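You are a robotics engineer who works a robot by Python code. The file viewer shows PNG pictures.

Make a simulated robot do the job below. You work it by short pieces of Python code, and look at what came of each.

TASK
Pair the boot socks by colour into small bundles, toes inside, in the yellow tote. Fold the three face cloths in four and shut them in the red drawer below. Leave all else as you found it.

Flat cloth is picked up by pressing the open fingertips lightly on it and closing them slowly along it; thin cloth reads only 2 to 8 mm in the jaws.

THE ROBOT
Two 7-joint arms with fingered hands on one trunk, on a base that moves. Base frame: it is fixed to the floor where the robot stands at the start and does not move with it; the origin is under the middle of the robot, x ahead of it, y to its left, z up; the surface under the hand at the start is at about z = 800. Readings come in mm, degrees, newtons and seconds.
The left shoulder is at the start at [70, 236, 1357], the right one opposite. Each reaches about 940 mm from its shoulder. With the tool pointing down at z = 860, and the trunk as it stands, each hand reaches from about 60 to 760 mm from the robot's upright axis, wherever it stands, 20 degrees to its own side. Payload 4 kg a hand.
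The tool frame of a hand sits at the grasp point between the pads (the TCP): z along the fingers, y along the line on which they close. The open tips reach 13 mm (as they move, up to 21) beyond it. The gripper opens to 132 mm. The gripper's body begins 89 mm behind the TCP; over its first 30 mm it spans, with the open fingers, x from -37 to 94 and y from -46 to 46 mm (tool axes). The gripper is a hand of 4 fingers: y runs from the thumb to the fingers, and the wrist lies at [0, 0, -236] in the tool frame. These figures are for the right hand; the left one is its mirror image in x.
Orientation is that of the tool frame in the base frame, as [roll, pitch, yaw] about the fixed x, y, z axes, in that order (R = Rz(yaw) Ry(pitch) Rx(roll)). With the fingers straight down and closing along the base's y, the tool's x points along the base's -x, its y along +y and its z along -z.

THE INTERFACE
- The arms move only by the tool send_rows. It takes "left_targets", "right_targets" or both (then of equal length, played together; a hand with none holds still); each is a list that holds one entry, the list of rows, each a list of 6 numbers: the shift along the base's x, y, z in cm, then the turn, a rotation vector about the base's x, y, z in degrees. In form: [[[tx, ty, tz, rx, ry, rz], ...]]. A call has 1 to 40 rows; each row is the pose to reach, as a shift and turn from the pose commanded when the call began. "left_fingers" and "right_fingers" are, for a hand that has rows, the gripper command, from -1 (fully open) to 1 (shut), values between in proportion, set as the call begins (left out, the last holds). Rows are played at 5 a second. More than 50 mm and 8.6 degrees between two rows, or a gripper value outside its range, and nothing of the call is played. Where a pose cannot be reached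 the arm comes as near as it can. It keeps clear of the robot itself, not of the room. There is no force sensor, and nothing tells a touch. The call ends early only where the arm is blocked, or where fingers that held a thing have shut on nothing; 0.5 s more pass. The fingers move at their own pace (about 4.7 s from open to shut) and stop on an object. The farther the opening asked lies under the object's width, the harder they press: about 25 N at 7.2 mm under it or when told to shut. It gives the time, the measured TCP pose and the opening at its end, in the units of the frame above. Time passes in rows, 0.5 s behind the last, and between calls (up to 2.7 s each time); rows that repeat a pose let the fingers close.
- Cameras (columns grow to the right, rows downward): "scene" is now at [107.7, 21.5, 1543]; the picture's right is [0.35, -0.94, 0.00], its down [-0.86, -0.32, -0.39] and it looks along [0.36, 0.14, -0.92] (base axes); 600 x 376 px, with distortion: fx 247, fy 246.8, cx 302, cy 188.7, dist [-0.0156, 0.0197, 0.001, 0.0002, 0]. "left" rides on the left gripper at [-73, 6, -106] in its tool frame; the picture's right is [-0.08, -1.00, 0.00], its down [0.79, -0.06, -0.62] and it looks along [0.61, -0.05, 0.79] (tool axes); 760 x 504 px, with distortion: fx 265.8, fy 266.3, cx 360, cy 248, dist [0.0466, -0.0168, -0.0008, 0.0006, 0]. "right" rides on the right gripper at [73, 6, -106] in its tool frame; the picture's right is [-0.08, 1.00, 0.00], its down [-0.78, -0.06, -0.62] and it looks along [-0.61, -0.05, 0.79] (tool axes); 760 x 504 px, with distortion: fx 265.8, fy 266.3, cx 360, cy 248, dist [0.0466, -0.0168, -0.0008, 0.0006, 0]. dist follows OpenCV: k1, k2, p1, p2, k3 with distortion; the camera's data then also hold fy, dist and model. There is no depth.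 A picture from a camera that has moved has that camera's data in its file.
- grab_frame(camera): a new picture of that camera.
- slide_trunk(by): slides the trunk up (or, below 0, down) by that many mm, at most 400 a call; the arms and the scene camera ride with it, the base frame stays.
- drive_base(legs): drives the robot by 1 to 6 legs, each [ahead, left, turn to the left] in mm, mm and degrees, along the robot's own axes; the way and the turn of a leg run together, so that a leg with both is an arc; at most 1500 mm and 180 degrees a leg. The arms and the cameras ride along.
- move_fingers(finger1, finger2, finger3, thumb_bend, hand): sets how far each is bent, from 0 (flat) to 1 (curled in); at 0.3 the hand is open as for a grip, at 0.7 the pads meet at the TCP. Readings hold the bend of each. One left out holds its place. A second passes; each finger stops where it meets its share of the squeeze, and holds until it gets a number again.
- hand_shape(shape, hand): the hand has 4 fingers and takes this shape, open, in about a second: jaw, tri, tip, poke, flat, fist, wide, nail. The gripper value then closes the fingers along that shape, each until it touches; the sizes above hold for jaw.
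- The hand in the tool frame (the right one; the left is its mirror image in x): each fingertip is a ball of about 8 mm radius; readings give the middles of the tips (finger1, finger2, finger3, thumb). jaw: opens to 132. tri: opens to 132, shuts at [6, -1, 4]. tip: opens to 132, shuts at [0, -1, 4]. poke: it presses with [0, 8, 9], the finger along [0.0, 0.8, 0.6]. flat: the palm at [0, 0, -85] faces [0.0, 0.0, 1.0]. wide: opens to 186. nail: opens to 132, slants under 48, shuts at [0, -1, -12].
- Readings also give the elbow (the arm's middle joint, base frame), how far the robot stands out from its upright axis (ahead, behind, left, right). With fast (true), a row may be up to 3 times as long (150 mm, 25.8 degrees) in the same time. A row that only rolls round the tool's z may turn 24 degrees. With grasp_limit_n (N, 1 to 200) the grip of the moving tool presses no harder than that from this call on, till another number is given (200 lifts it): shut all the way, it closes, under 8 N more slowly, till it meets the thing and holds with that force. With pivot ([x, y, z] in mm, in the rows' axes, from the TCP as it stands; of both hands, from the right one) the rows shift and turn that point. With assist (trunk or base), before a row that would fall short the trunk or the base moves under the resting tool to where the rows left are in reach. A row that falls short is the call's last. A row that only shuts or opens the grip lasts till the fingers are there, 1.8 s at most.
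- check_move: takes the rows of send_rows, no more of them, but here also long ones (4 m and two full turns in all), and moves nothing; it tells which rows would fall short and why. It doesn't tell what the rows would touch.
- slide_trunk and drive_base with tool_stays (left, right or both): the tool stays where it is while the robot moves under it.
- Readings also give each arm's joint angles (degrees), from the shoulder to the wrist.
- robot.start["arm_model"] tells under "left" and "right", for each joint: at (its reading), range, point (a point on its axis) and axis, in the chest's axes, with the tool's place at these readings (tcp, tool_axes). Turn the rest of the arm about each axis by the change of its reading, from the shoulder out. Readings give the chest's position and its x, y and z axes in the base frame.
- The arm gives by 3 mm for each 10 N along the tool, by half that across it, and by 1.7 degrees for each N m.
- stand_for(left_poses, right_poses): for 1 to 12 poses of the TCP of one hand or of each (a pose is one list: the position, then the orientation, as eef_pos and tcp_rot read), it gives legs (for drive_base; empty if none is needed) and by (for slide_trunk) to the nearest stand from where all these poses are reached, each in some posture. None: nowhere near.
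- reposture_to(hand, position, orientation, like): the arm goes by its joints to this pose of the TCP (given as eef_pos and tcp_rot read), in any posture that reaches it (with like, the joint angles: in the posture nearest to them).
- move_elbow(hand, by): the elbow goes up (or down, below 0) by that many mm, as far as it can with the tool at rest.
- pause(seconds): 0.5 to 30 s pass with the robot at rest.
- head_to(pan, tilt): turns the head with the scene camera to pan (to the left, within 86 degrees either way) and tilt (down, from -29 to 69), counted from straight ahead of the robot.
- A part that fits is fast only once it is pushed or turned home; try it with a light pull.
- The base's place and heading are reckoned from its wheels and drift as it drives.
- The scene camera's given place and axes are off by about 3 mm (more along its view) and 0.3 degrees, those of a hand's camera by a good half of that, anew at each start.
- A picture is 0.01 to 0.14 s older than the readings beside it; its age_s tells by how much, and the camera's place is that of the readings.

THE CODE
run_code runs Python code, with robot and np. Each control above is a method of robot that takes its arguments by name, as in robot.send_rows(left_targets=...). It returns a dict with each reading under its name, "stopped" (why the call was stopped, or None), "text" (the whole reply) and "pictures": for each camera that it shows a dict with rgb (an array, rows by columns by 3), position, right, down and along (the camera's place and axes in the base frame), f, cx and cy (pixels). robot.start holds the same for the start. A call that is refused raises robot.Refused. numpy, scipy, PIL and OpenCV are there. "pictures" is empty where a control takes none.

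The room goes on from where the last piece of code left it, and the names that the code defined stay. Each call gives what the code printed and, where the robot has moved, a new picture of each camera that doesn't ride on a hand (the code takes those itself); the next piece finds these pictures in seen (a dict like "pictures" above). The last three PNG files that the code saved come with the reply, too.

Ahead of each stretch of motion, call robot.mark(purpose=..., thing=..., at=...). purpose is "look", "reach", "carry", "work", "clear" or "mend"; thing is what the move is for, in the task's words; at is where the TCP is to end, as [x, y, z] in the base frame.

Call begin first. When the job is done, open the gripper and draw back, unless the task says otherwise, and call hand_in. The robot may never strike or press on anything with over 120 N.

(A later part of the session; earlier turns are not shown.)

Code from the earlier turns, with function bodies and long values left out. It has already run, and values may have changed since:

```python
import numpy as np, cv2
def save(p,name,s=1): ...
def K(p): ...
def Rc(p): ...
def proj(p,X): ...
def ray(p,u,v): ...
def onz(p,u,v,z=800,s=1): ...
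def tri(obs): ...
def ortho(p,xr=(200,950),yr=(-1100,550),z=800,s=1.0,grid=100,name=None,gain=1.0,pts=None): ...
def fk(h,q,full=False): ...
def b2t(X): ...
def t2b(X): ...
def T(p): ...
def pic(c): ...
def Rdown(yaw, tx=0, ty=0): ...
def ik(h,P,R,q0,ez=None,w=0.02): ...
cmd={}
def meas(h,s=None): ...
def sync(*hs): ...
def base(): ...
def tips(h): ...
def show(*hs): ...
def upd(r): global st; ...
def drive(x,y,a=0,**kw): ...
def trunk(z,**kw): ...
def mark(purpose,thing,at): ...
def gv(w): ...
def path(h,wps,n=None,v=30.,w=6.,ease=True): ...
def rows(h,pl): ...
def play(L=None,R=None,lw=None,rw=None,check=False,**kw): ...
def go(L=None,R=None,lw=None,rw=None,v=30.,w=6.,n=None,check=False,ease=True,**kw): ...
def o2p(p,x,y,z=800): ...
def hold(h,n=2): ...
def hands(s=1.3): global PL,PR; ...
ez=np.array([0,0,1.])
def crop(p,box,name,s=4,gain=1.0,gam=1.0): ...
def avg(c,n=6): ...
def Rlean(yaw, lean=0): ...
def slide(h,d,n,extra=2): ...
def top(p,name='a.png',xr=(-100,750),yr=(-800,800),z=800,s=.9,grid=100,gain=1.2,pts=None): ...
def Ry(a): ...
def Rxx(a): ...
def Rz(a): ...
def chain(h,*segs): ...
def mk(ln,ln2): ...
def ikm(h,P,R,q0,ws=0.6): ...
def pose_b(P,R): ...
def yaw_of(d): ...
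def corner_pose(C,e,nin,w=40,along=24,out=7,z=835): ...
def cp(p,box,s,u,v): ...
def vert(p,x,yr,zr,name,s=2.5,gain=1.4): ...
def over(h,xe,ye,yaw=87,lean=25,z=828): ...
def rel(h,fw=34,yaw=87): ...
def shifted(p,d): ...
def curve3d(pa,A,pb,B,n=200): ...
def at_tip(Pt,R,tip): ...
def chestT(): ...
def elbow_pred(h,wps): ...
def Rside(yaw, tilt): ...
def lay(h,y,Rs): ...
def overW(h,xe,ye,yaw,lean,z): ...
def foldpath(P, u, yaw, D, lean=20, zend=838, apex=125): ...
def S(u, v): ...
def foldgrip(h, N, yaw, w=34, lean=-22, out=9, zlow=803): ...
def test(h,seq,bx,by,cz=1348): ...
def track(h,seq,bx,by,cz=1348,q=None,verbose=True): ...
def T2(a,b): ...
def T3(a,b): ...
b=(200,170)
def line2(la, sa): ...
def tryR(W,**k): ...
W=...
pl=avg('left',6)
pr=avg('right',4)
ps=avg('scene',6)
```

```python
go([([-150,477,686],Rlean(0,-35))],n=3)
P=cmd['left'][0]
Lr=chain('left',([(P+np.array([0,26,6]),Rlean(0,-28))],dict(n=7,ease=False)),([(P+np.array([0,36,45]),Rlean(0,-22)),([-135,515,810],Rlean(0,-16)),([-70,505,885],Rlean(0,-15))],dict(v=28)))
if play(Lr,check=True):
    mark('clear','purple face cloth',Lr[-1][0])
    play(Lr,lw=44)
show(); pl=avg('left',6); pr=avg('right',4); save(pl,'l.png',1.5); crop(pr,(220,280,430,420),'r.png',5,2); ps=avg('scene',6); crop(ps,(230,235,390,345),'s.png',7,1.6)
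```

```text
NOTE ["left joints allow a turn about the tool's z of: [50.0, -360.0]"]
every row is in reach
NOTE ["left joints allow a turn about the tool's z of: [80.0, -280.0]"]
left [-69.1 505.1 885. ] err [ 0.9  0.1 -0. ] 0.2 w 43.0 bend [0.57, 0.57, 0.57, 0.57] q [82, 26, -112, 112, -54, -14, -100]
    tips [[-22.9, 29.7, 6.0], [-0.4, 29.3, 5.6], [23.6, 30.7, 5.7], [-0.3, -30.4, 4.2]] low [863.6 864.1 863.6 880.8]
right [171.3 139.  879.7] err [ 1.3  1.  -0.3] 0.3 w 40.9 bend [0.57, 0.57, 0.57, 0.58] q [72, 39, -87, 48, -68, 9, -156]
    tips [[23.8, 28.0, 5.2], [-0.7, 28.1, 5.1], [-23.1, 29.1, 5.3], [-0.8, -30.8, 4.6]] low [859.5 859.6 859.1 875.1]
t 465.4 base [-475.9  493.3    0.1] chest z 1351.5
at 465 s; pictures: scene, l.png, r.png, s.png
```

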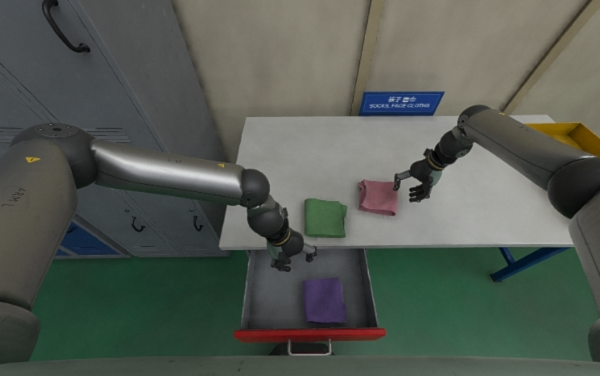

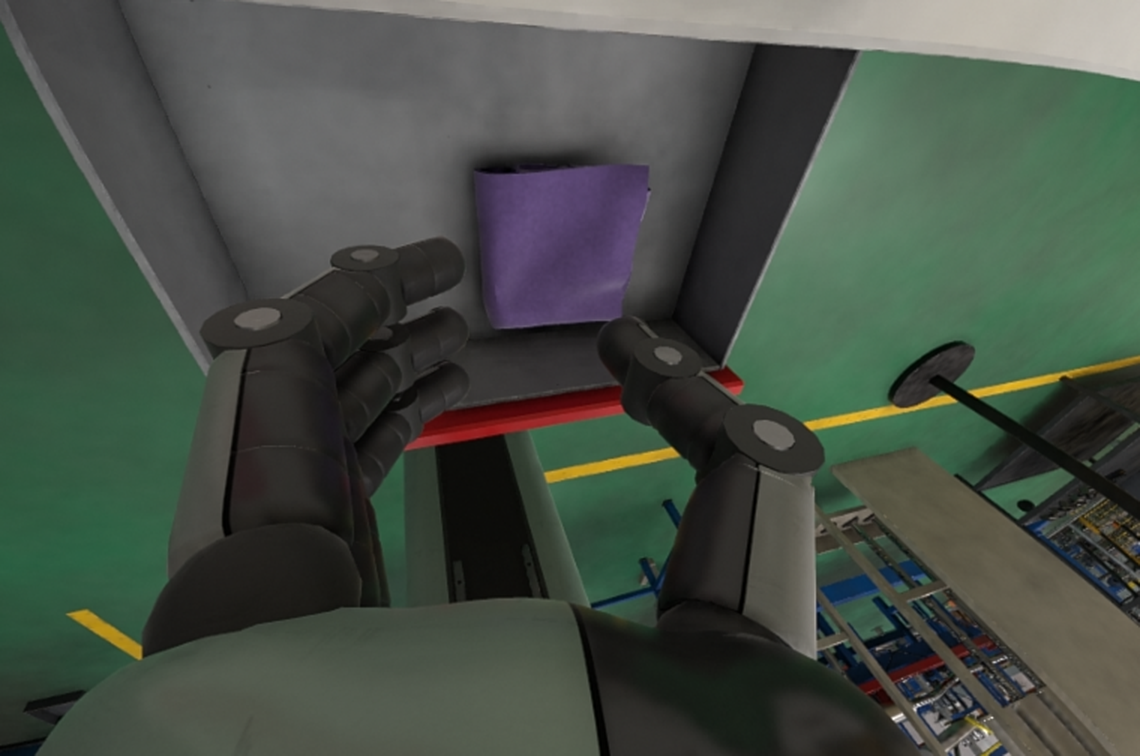

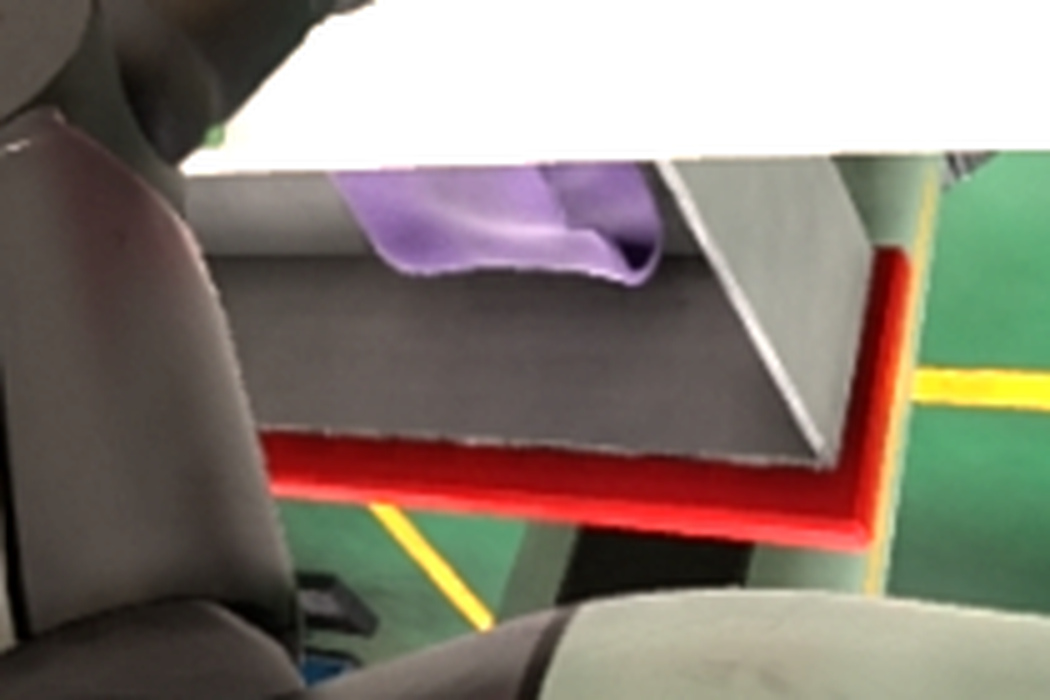

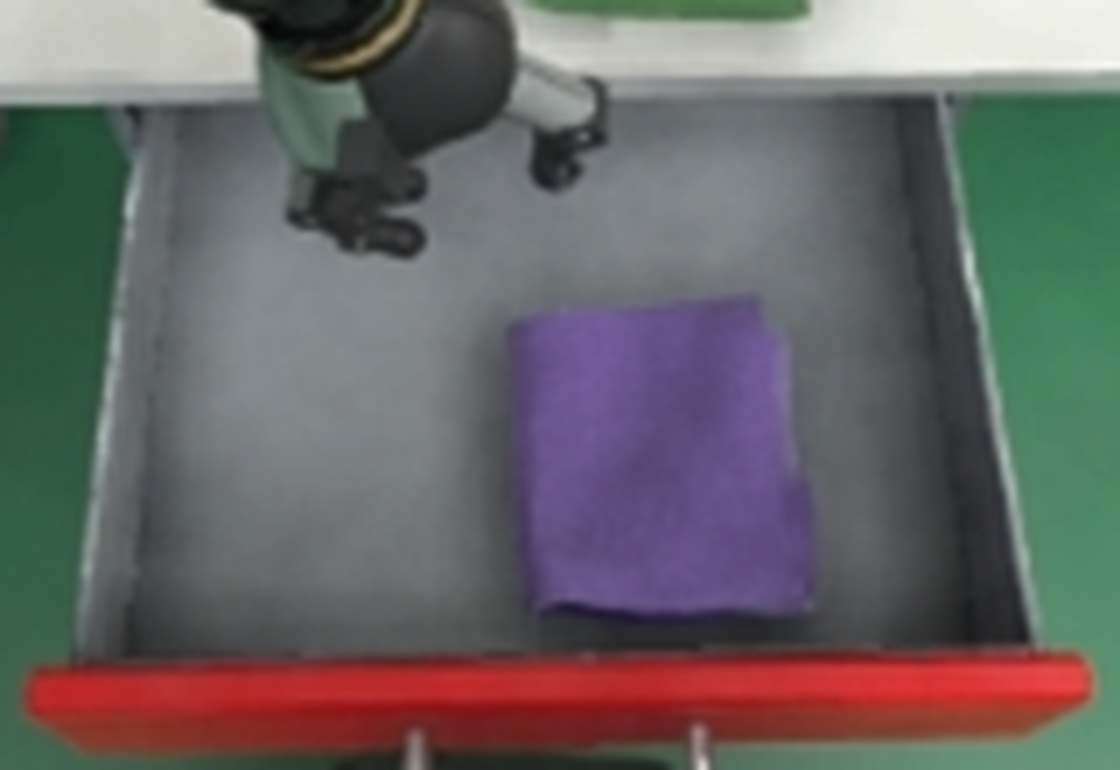

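```python
pl=avg('left',10); pr=avg('right',10); ps=avg('scene',8)
bl=(300,95,450,235); br=(275,305,365,345)
crop(pl,bl,'l.png',7,1.9); crop(pr,br,'r.png',13,2.2); top(ps,'a.png',(-230,-20),(300,540),z=675,s=4.5,grid=50,gain=1.9)
```

```text
at 465 s; pictures: l.png, r.png, a.png
```

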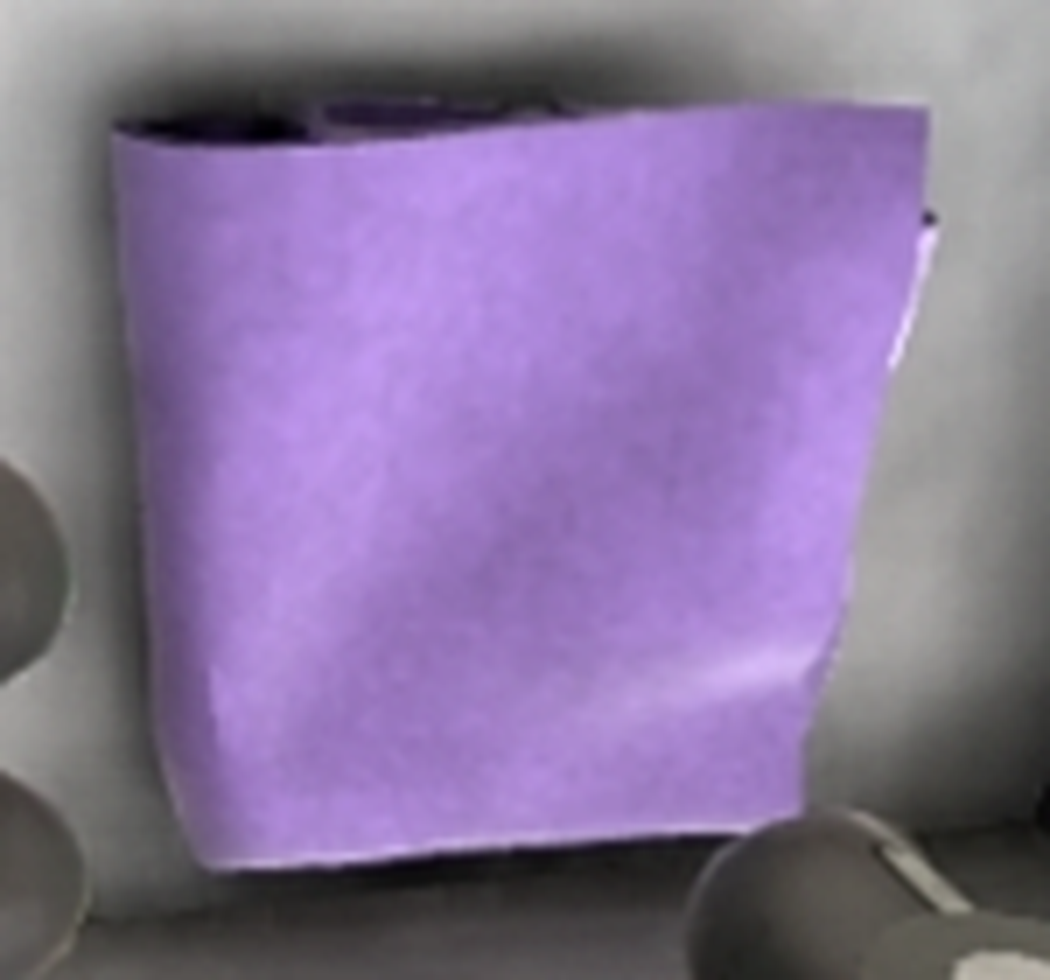

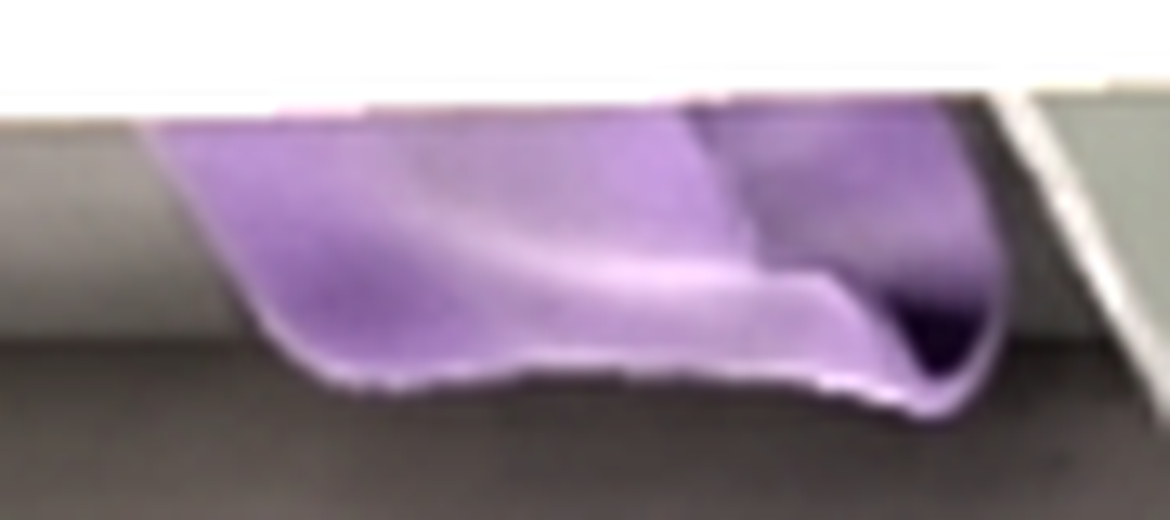

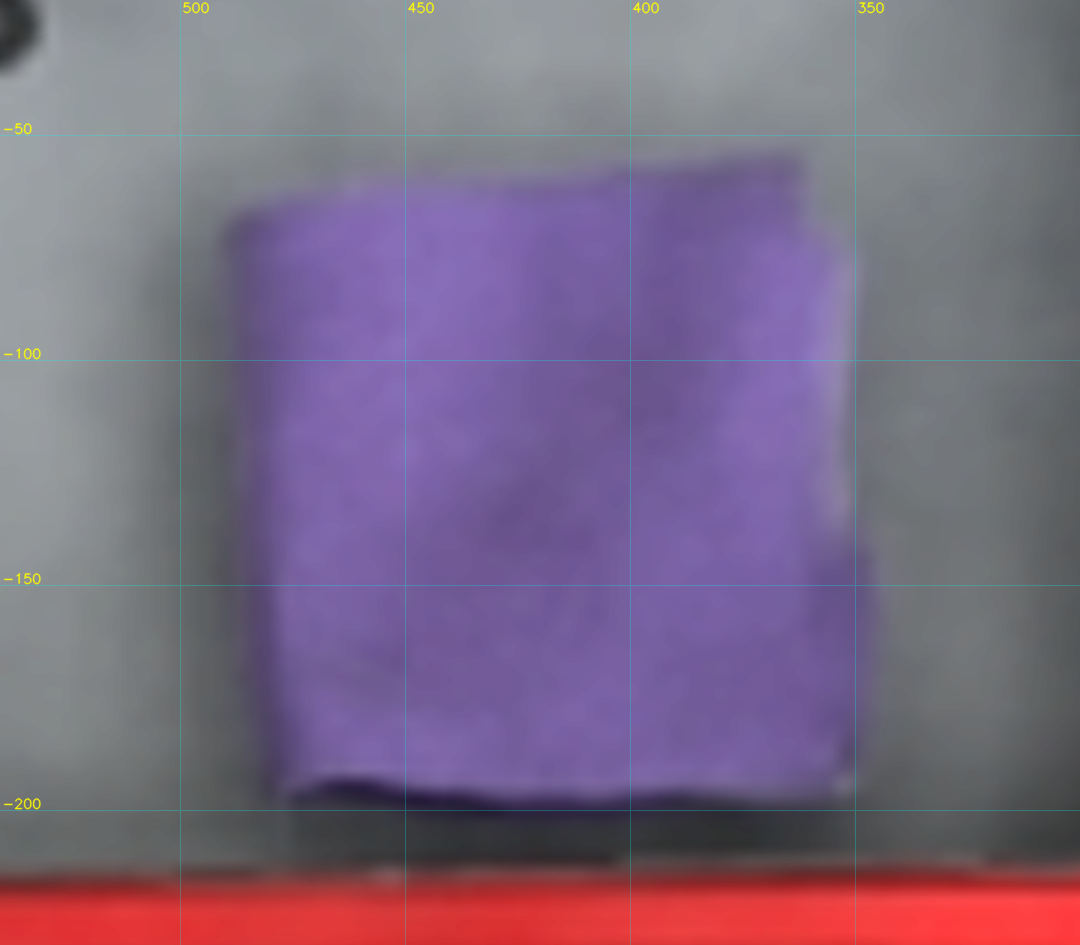

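```python
N=[onz(pr,u,v,813,1.5) for u,v in [(554,33),(565,150),(569,260),(570,350)]]; print(np.array(N).round(1), onz(pr,555,376,820,1.5))
e=N[0]-N[3]; print(np.degrees(np.arctan2(e[1],e[0])))
print(onz(pr,240,104,825,1.5),onz(pr,237,146,818,1.5),onz(pr,355,370,825,1.5))
crop(pr,(140,10,400,270),'r.png',4,1.5)
```

```text
[[247.7 124.4 813. ]
 [215.  130.8 813. ]
 [173.4 141.9 813. ]
 [126.1 155.8 813. ]] [115.5 166.2 820. ]
-14.498800929724585
[269.3 249.2 825. ] [259.7 272.1 818. ] [141.  289.4 825. ]
at 465 s; pictures: r.png
```

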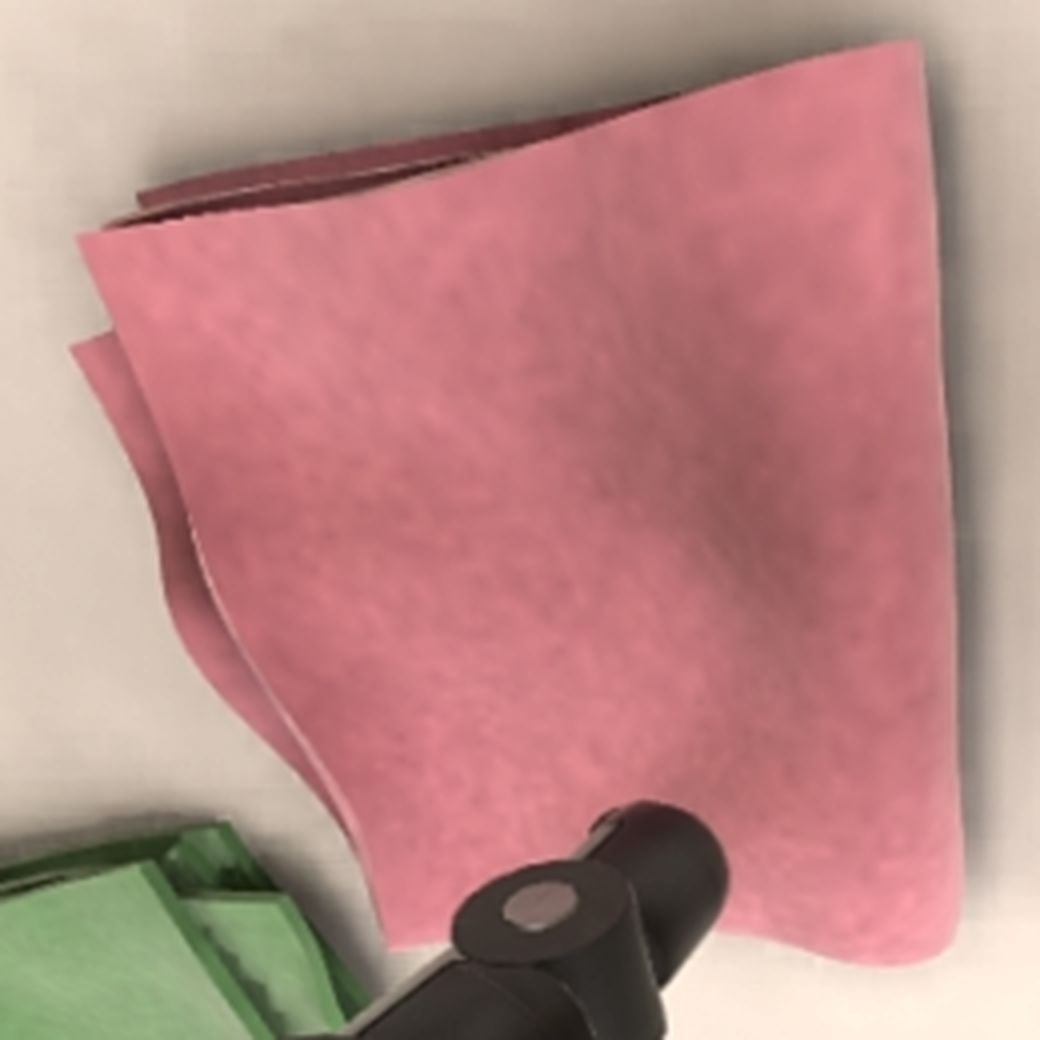

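```python
Pk,Rk,nk=foldgrip('right',(184,139),166,w=48,lean=-15,out=9,zlow=800.3)
print(Pk,Pk+Rk@np.array([0,-34,3.5]))
Pgr,Rgr,ngr=foldgrip('left',(110,485),0,w=48,lean=-15,out=9,zlow=802.3)
L=[([20,490,890],Rlean(0,-15)),(Pgr+ez*45-ngr*4,Rgr)]
R=[(Pk+ez*28-nk*5,Rk),(Pk,Rk)]
if go(L,R,v=22,check=True):
    mark('reach','pink face cloth',Pk)
    go(L,R,lw=48,rw=48,v=22)
    pr=avg('right',2); save(pr,'a.png',1.5); show()
    play(None,slide('right',nk*13-ez*1.5,7,3),rw=5,grasp_limit_n=12)
    show()
pr=avg('right',4); save(pr,'r.png',1.5); pl=avg('left',4); save(pl,'l.png',1.5)
```

```text
[189.  159.  821.4] [197.2 191.7 826.8]
every row is in reach
NOTE ["left joints allow a turn about the tool's z of: [80.0, -320.0]", "right joints allow a turn about the tool's z of: [340.0, -50.0]"]
left [111.1 467.8 868.1] err [ 1.1 -0.6 -0.3] 0.2 w 47.2 bend [0.56, 0.56, 0.56, 0.56] q [82, 9, -112, 67, -53, 8, -119]
    tips [[-22.7, 31.1, 6.9], [-0.2, 32.6, 5.2], [23.5, 32.0, 4.3], [-0.3, -32.8, 2.4]] low [845.3 846.6 847.7 866.3]
right [189.9 159.9 821. ] err [ 1.   0.9 -0.4] 0.2 w 46.5 bend [0.56, 0.56, 0.56, 0.56] q [73, 28, -106, 33, -56, 24, -153]
    tips [[22.7, 31.8, 5.1], [-0.7, 32.3, 4.7], [-23.2, 32.2, 4.4], [-0.4, -33.2, 4.4]] low [799.8 800.  800.3 817.5]
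t 468.8 base [-475.9  493.3    0.1] chest z 1350.6
NOTE ["right joints allow a turn about the tool's z of: [340.0, -50.0]"]
left [110.9 468.  868.2] err [ 0.9 -0.4 -0.2] 0.2 w 47.2 bend [0.56, 0.56, 0.56, 0.56] q [82, 9, -112, 67, -53, 9, -119]
    tips [[-22.7, 31.1, 6.9], [-0.2, 32.6, 5.2], [23.5, 32.0, 4.3], [-0.3, -32.8, 2.4]] low [845.4 846.7 847.8 866.4]
right [193.1 171.8 820.7] err [0.9 0.2 0.8] 0.2 w 11.9 bend [0.7, 0.65, 0.69, 0.67] q [73, 26, -106, 33, -56, 24, -152]
    tips [[23.4, 8.4, 4.3], [0.6, 15.1, 5.6], [-23.1, 11.3, 3.2], [-0.1, -13.7, 3.8]] low [806.4 803.4 806.6 812.6]
t 470.9 base [-475.9  493.3    0.1] chest z 1350.6
at 471 s; pictures: scene, a.png, r.png, l.png
```

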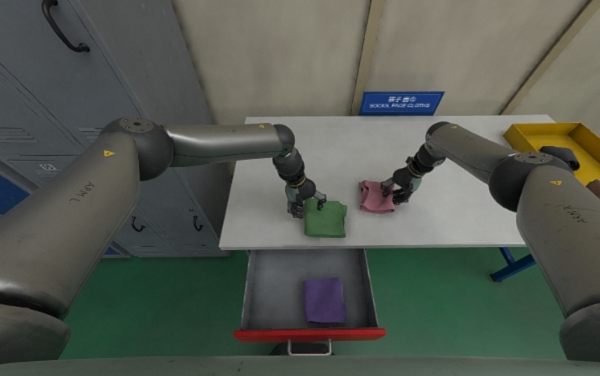

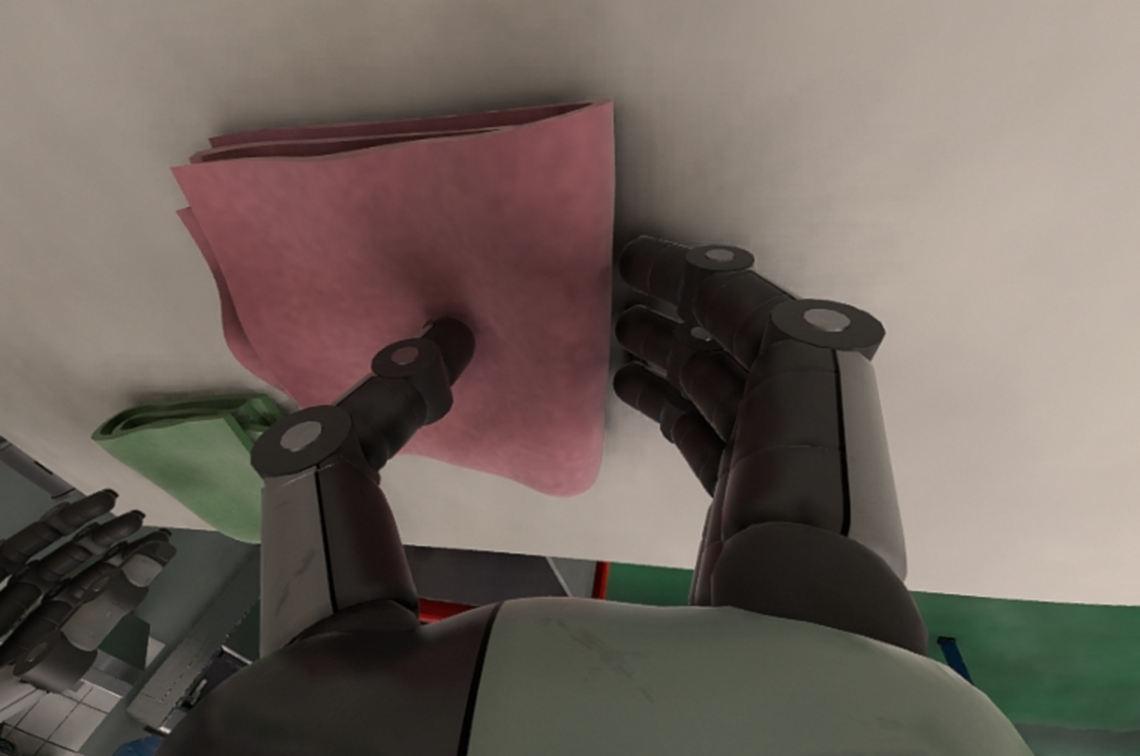

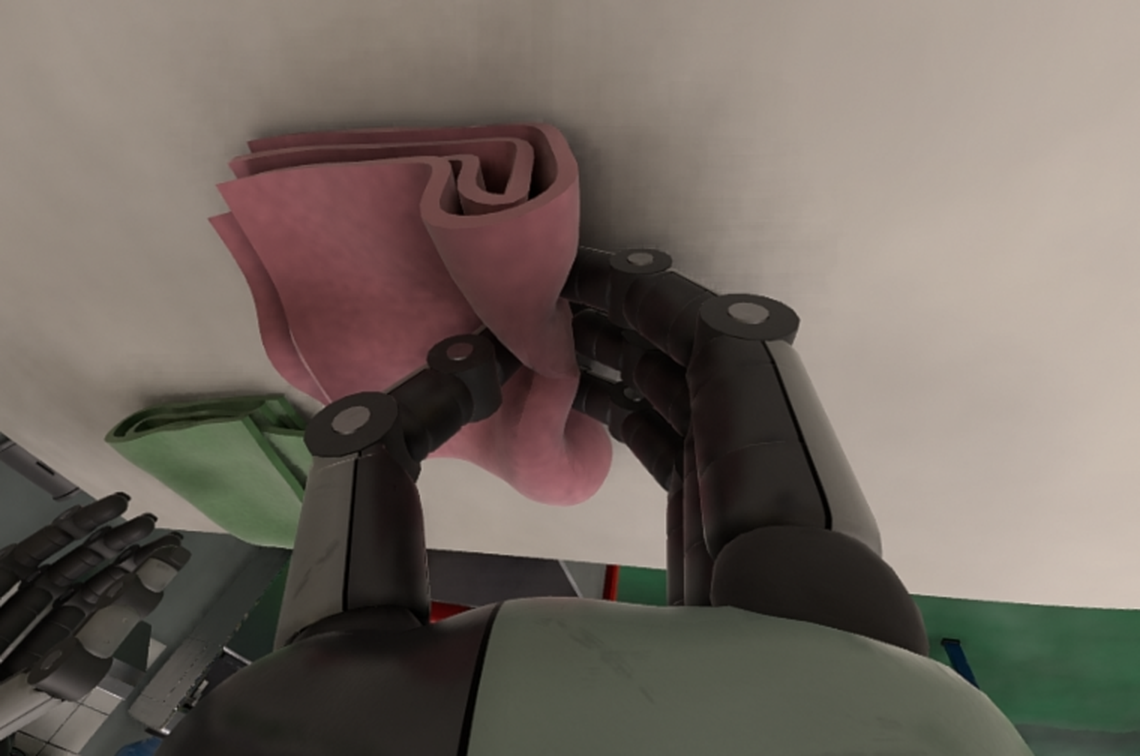

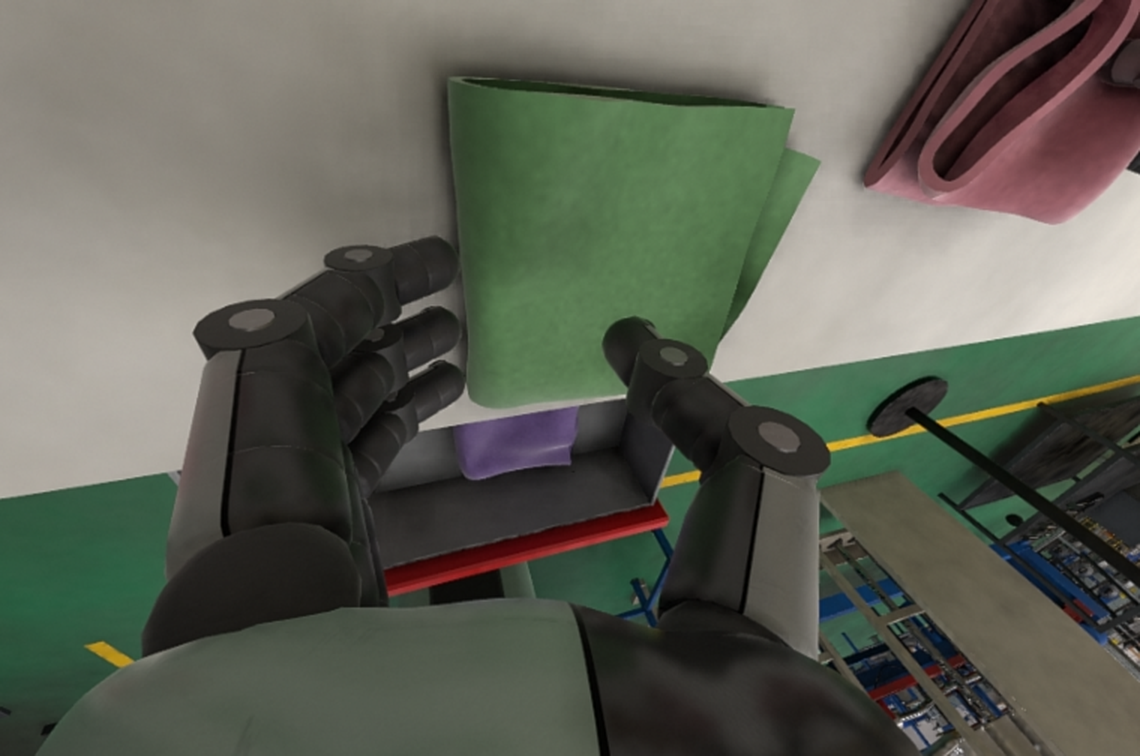

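```python
N=np.array([onz(pl,u,v,814,1.5) for u,v in [(449,82),(455,200),(462,300),(468,385)]]); print(N.round(1), onz(pl,490,407,822,1.5))
yN=np.interp(113,N[::-1,0],N[::-1,1]); e=N[0]-N[3]; ygr=np.degrees(np.arctan2(e[1],e[0])); print(yN,ygr)
Pgr,Rgr,ngr=foldgrip('left',(113,yN),ygr,w=47,lean=-15,out=9,zlow=802.6)
P=cmd['right'][0]
R=[(P+np.array([0,3,25]),Rlean(166,-15)),(P+np.array([-8,12,90]),Rlean(168,-14)),([110,215,955],Rlean(172,-14)),([-60,320,945],Rlean(178,-16))]
Rr_=path('right',R,v=26); Lr=path('left',[(Pgr+ez*20-ngr*3,Rgr),(Pgr,Rgr)],n=7)
if play(Lr,Rr_,check=True):
    mark('carry','pink face cloth',(-135,530,690))
    play(Lr,Rr_)
    show()
pr=avg('right',4); save(pr,'r.png',1.5); pl=avg('left',4); save(pl,'l.png',1.5); ps=avg('scene',6); crop(ps,(260,170,440,330),'s.png',6,1.5)
```

```text
[[175.2 487.2 814. ]
 [141.2 487.4 814. ]
 [100.9 486.7 814. ]
 [ 53.2 485.8 814. ]] [ 43.9 476.  822. ]
486.91198967200364 0.6704884992866883
every row is in reach
NOTE ["left joints allow a turn about the tool's z of: [70.0, -360.0]", "right joints allow a turn about the tool's z of: [290.0, -60.0]"]
left [114.6 467.  824.6] err [1.3 0.2 1. ] 0.6 w 48.3 bend [0.56, 0.56, 0.55, 0.55] q [77, 5, -114, 58, -50, 10, -122]
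    tips [[-23.4, 31.5, 5.7], [-0.2, 32.6, 5.2], [23.5, 32.0, 4.3], [0.6, -34.2, 2.7]] low [802.9 803.3 804.5 822.7]
right [-58.7 320.8 945.3] err [1.3 0.8 0.3] 0.3 w 11.2 bend [0.7, 0.65, 0.69, 0.67] q [79, 56, -97, 122, -64, -8, -115]
    tips [[23.4, 8.4, 4.3], [0.3, 14.6, 4.7], [-23.1, 11.3, 3.2], [-0.2, -12.8, 2.3]] low [930.9 928.7 931.  938.7]
t 475.9 base [-475.9  493.3    0.1] chest z 1350.7
at 476 s; pictures: scene, r.png, l.png, s.png
```

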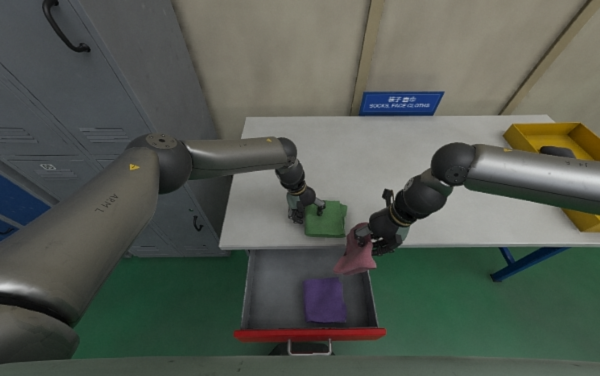

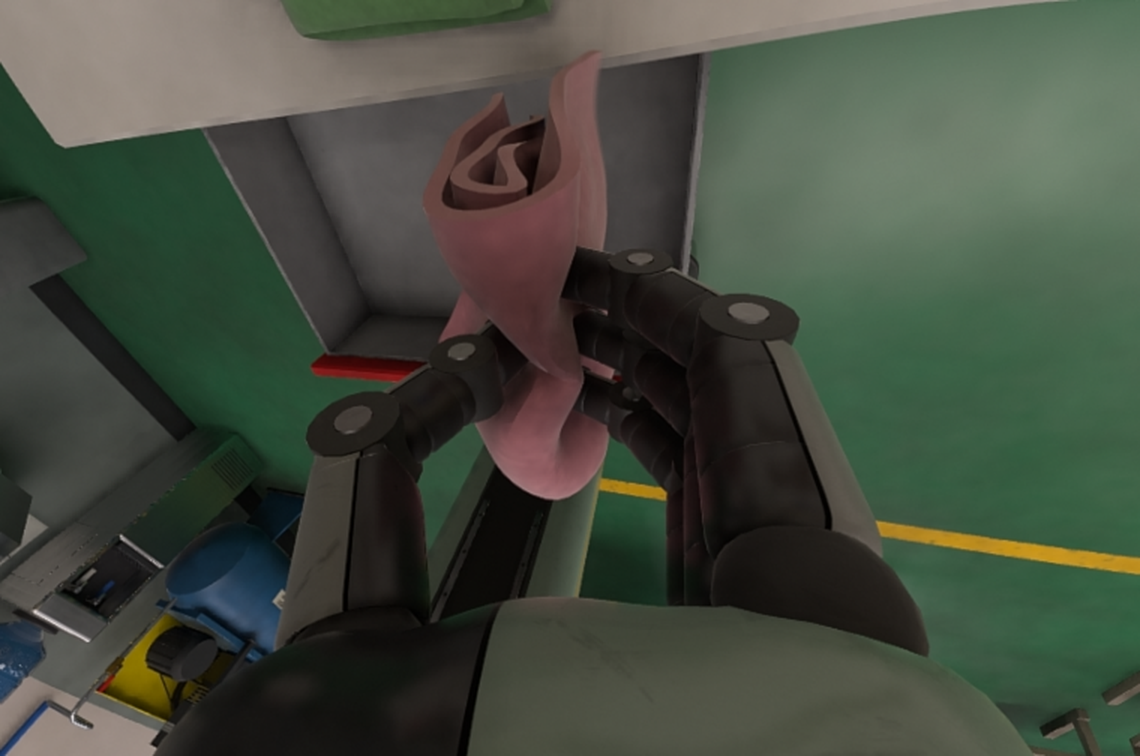

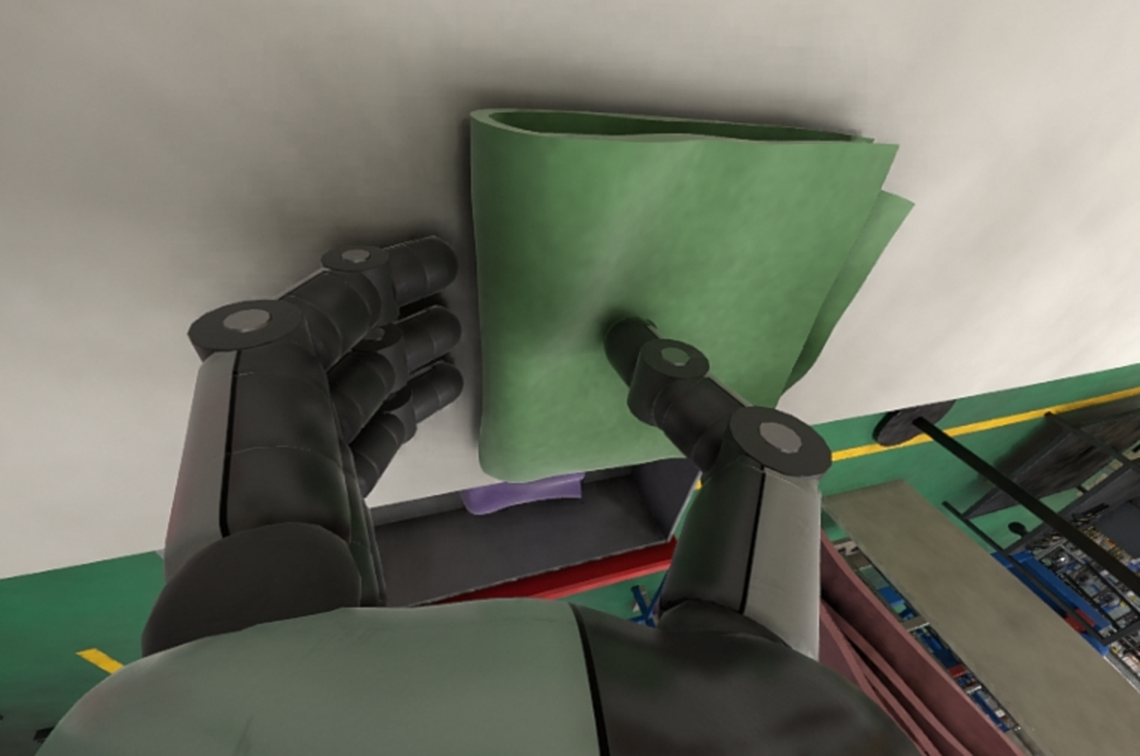

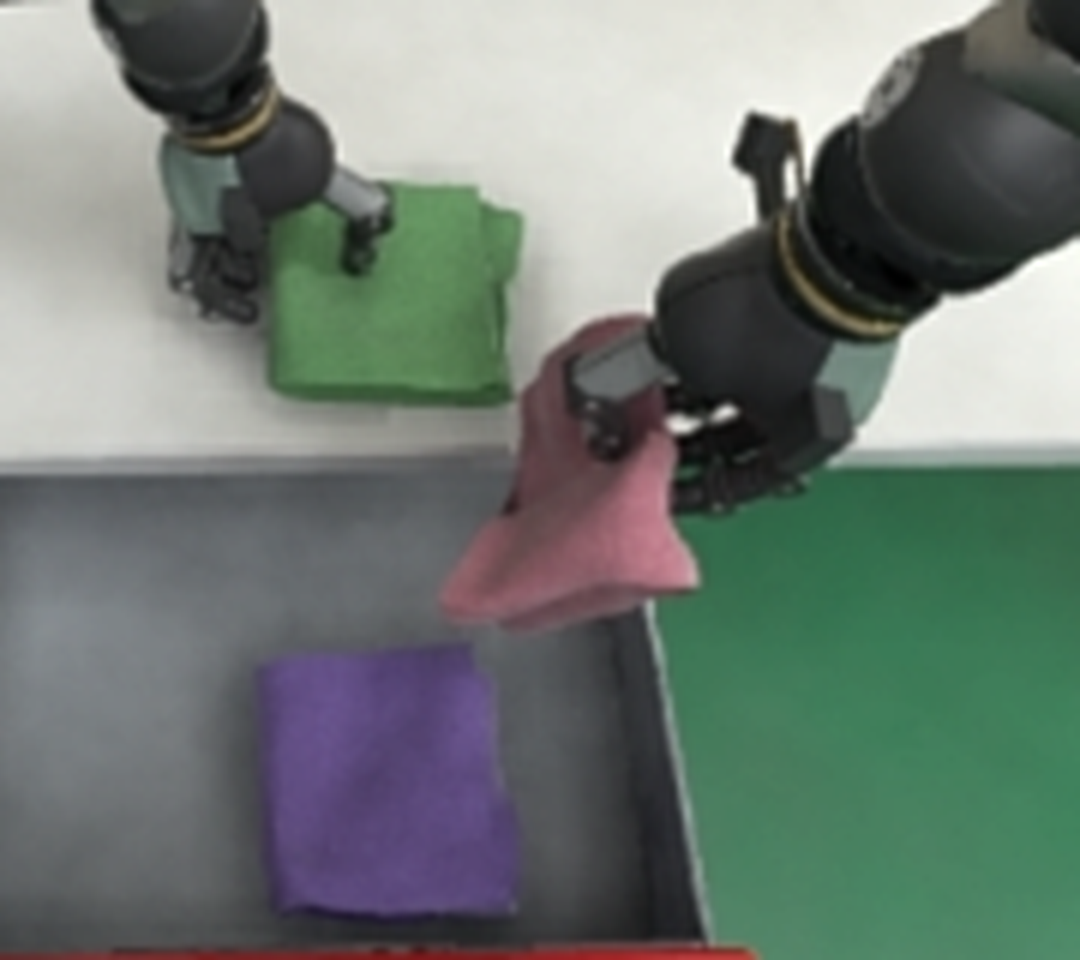

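```python
pr=avg('right',6); ps=avg('scene',6); pl=avg('left',6); Pt=meas('right')[0]
for z in (830,845,860): print(z,[(onz(pr,u,v,z,1.5)-Pt).round() for u,v in [(598,52),(501,95),(532,118)]])
b=(260,170)
for z in (850,870,890): print(z,[(onz(*cp(ps,b,6,u,v),z)-Pt).round() for u,v in [(445,605),(520,630),(505,512)]])
crop(ps,(320,210,400,290),'s.png',12,1.7); crop(pr,(260,10,430,350),'r.png',3.2,1.9); crop(pl,(500,300,760,504),'l.png',4,2)
```

```text
830 [array([  71.,   -1., -115.]), array([  61.,   46., -115.]), array([  51.,   31., -115.])]
845 [array([  71.,   -3., -100.]), array([  62.,   40., -100.]), array([  52.,   27., -100.])]
860 [array([ 71.,  -6., -85.]), array([ 62.,  34., -85.]), array([ 54.,  22., -85.])]
850 [array([-36.,  77., -95.]), array([-48.,  43., -95.]), array([ 11.,  44., -95.])]
870 [array([-43.,  80., -75.]), array([-54.,  46., -75.]), array([  3.,  47., -75.])]
890 [array([-50.,  82., -55.]), array([-61.,  50., -55.]), array([ -6.,  51., -55.])]
at 476 s; pictures: s.png, r.png, l.png
```

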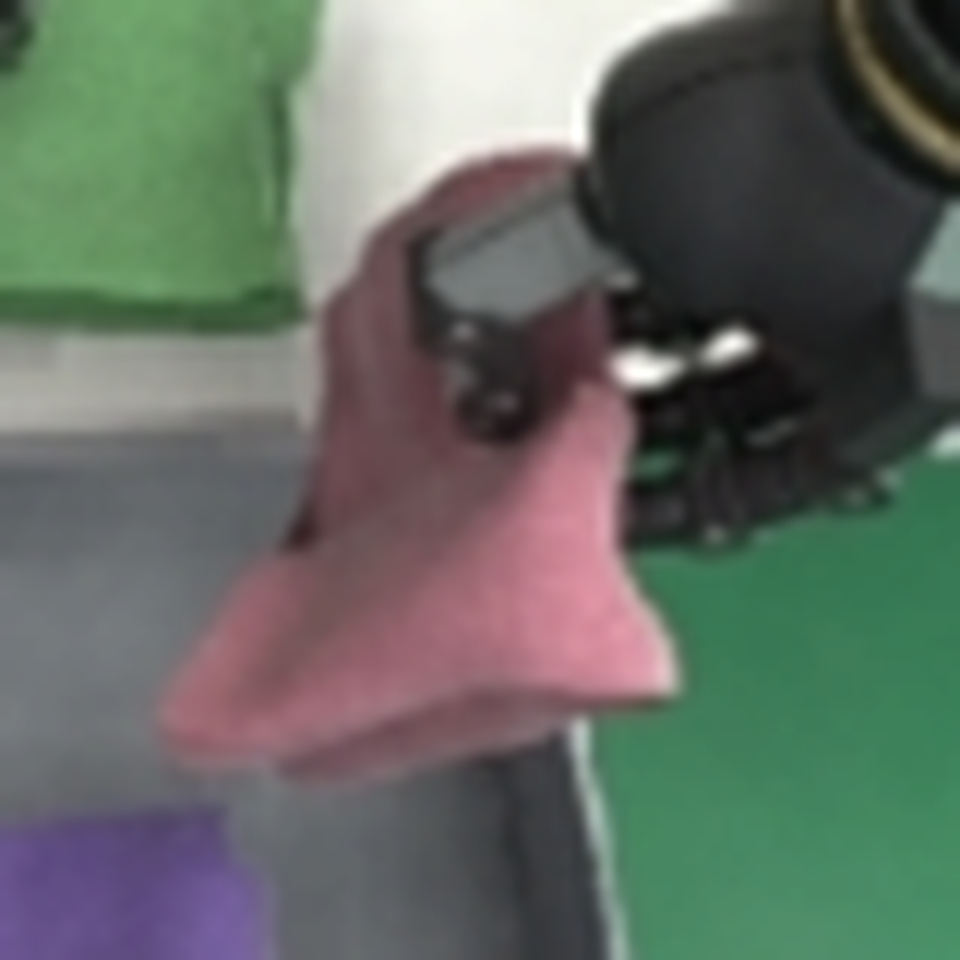

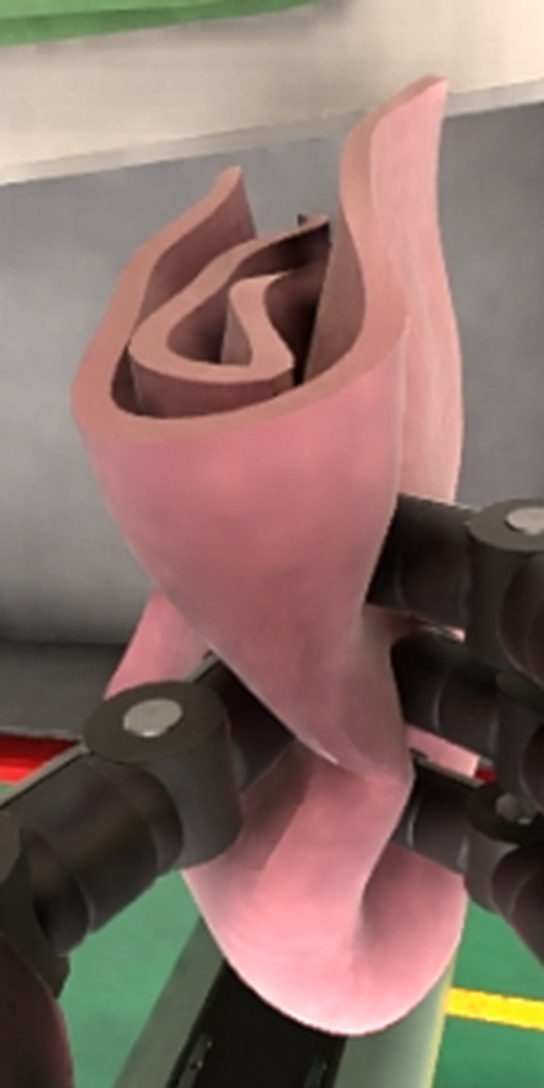

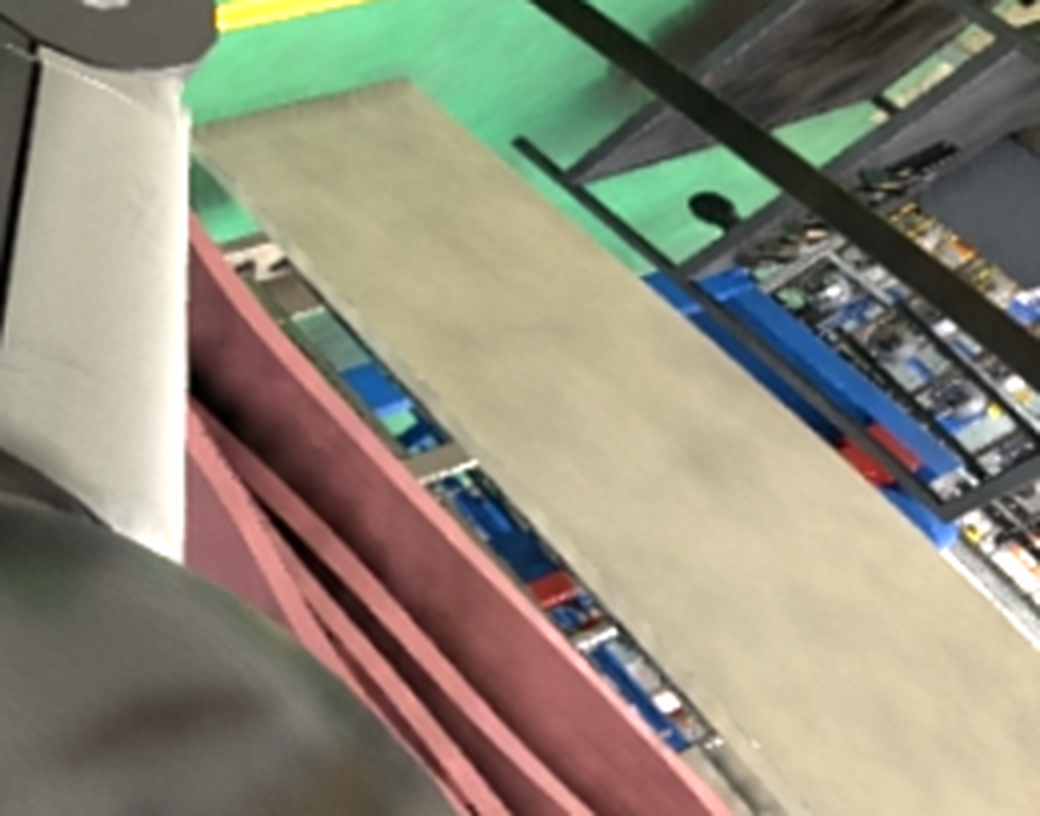

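```python
R=[([-118,440,905],Rlean(180,-16)),([-130,535,845],Rlean(180,-16)),([-130,572,785],Rlean(180,-16)),([-130,596,768],Rlean(180,-18)),([-130,620,758],Rlean(180,-20))]
Rr_=chain('right',(R,dict(v=26)),([([-130,610,738],Rlean(180,-24)),([-130,582,712],Rlean(180,-25)),([-130,548,690],Rlean(180,-22))],dict(v=14)))
Lr=slide('left',ngr*13-ez*2,7,3)
print(len(Rr_))
if play(Lr,Rr_,check=True):
    mark('carry','pink face cloth',(-130,545,685))
    play(Lr,Rr_,lw=5,grasp_limit_n=12)
    show()
pr=avg('right',4); save(pr,'r.png',1.5); pl=avg('left',4); save(pl,'l.png',1.5); ps=avg('scene',6); crop(ps,(230,235,390,345),'s.png',7,1.6)
```

```text
29
every row is in reach
NOTE ["left joints allow a turn about the tool's z of: [70.0, -360.0]", "right joints allow a turn about the tool's z of: [310.0, -70.0]"]
left [114.9 454.7 822.5] err [1.5 0.9 0.9] 0.3 w 13.6 bend [0.7, 0.67, 0.69, 0.66] q [77, 3, -114, 56, -50, 10, -122]
    tips [[-23.3, 10.1, 2.8], [0.1, 14.3, 5.0], [22.7, 11.6, 3.4], [-0.1, -14.1, 2.5]] low [809.  805.9 808.3 815.8]
right [-128.5  549.2  690.3] err [1.5 1.2 0.3] 0.3 w 11.5 bend [0.7, 0.65, 0.69, 0.67] q [52, 16, -112, 85, -31, -22, -125]
    tips [[23.4, 8.4, 4.3], [0.4, 16.4, 6.2], [-23.0, 9.5, 3.5], [-0.2, -12.8, 2.3]] low [675.1 670.4 675.5 685. ]
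t 482.5 base [-476.   493.4    0.1] chest z 1350.8
at 483 s; pictures: scene, r.png, l.png, s.png
```

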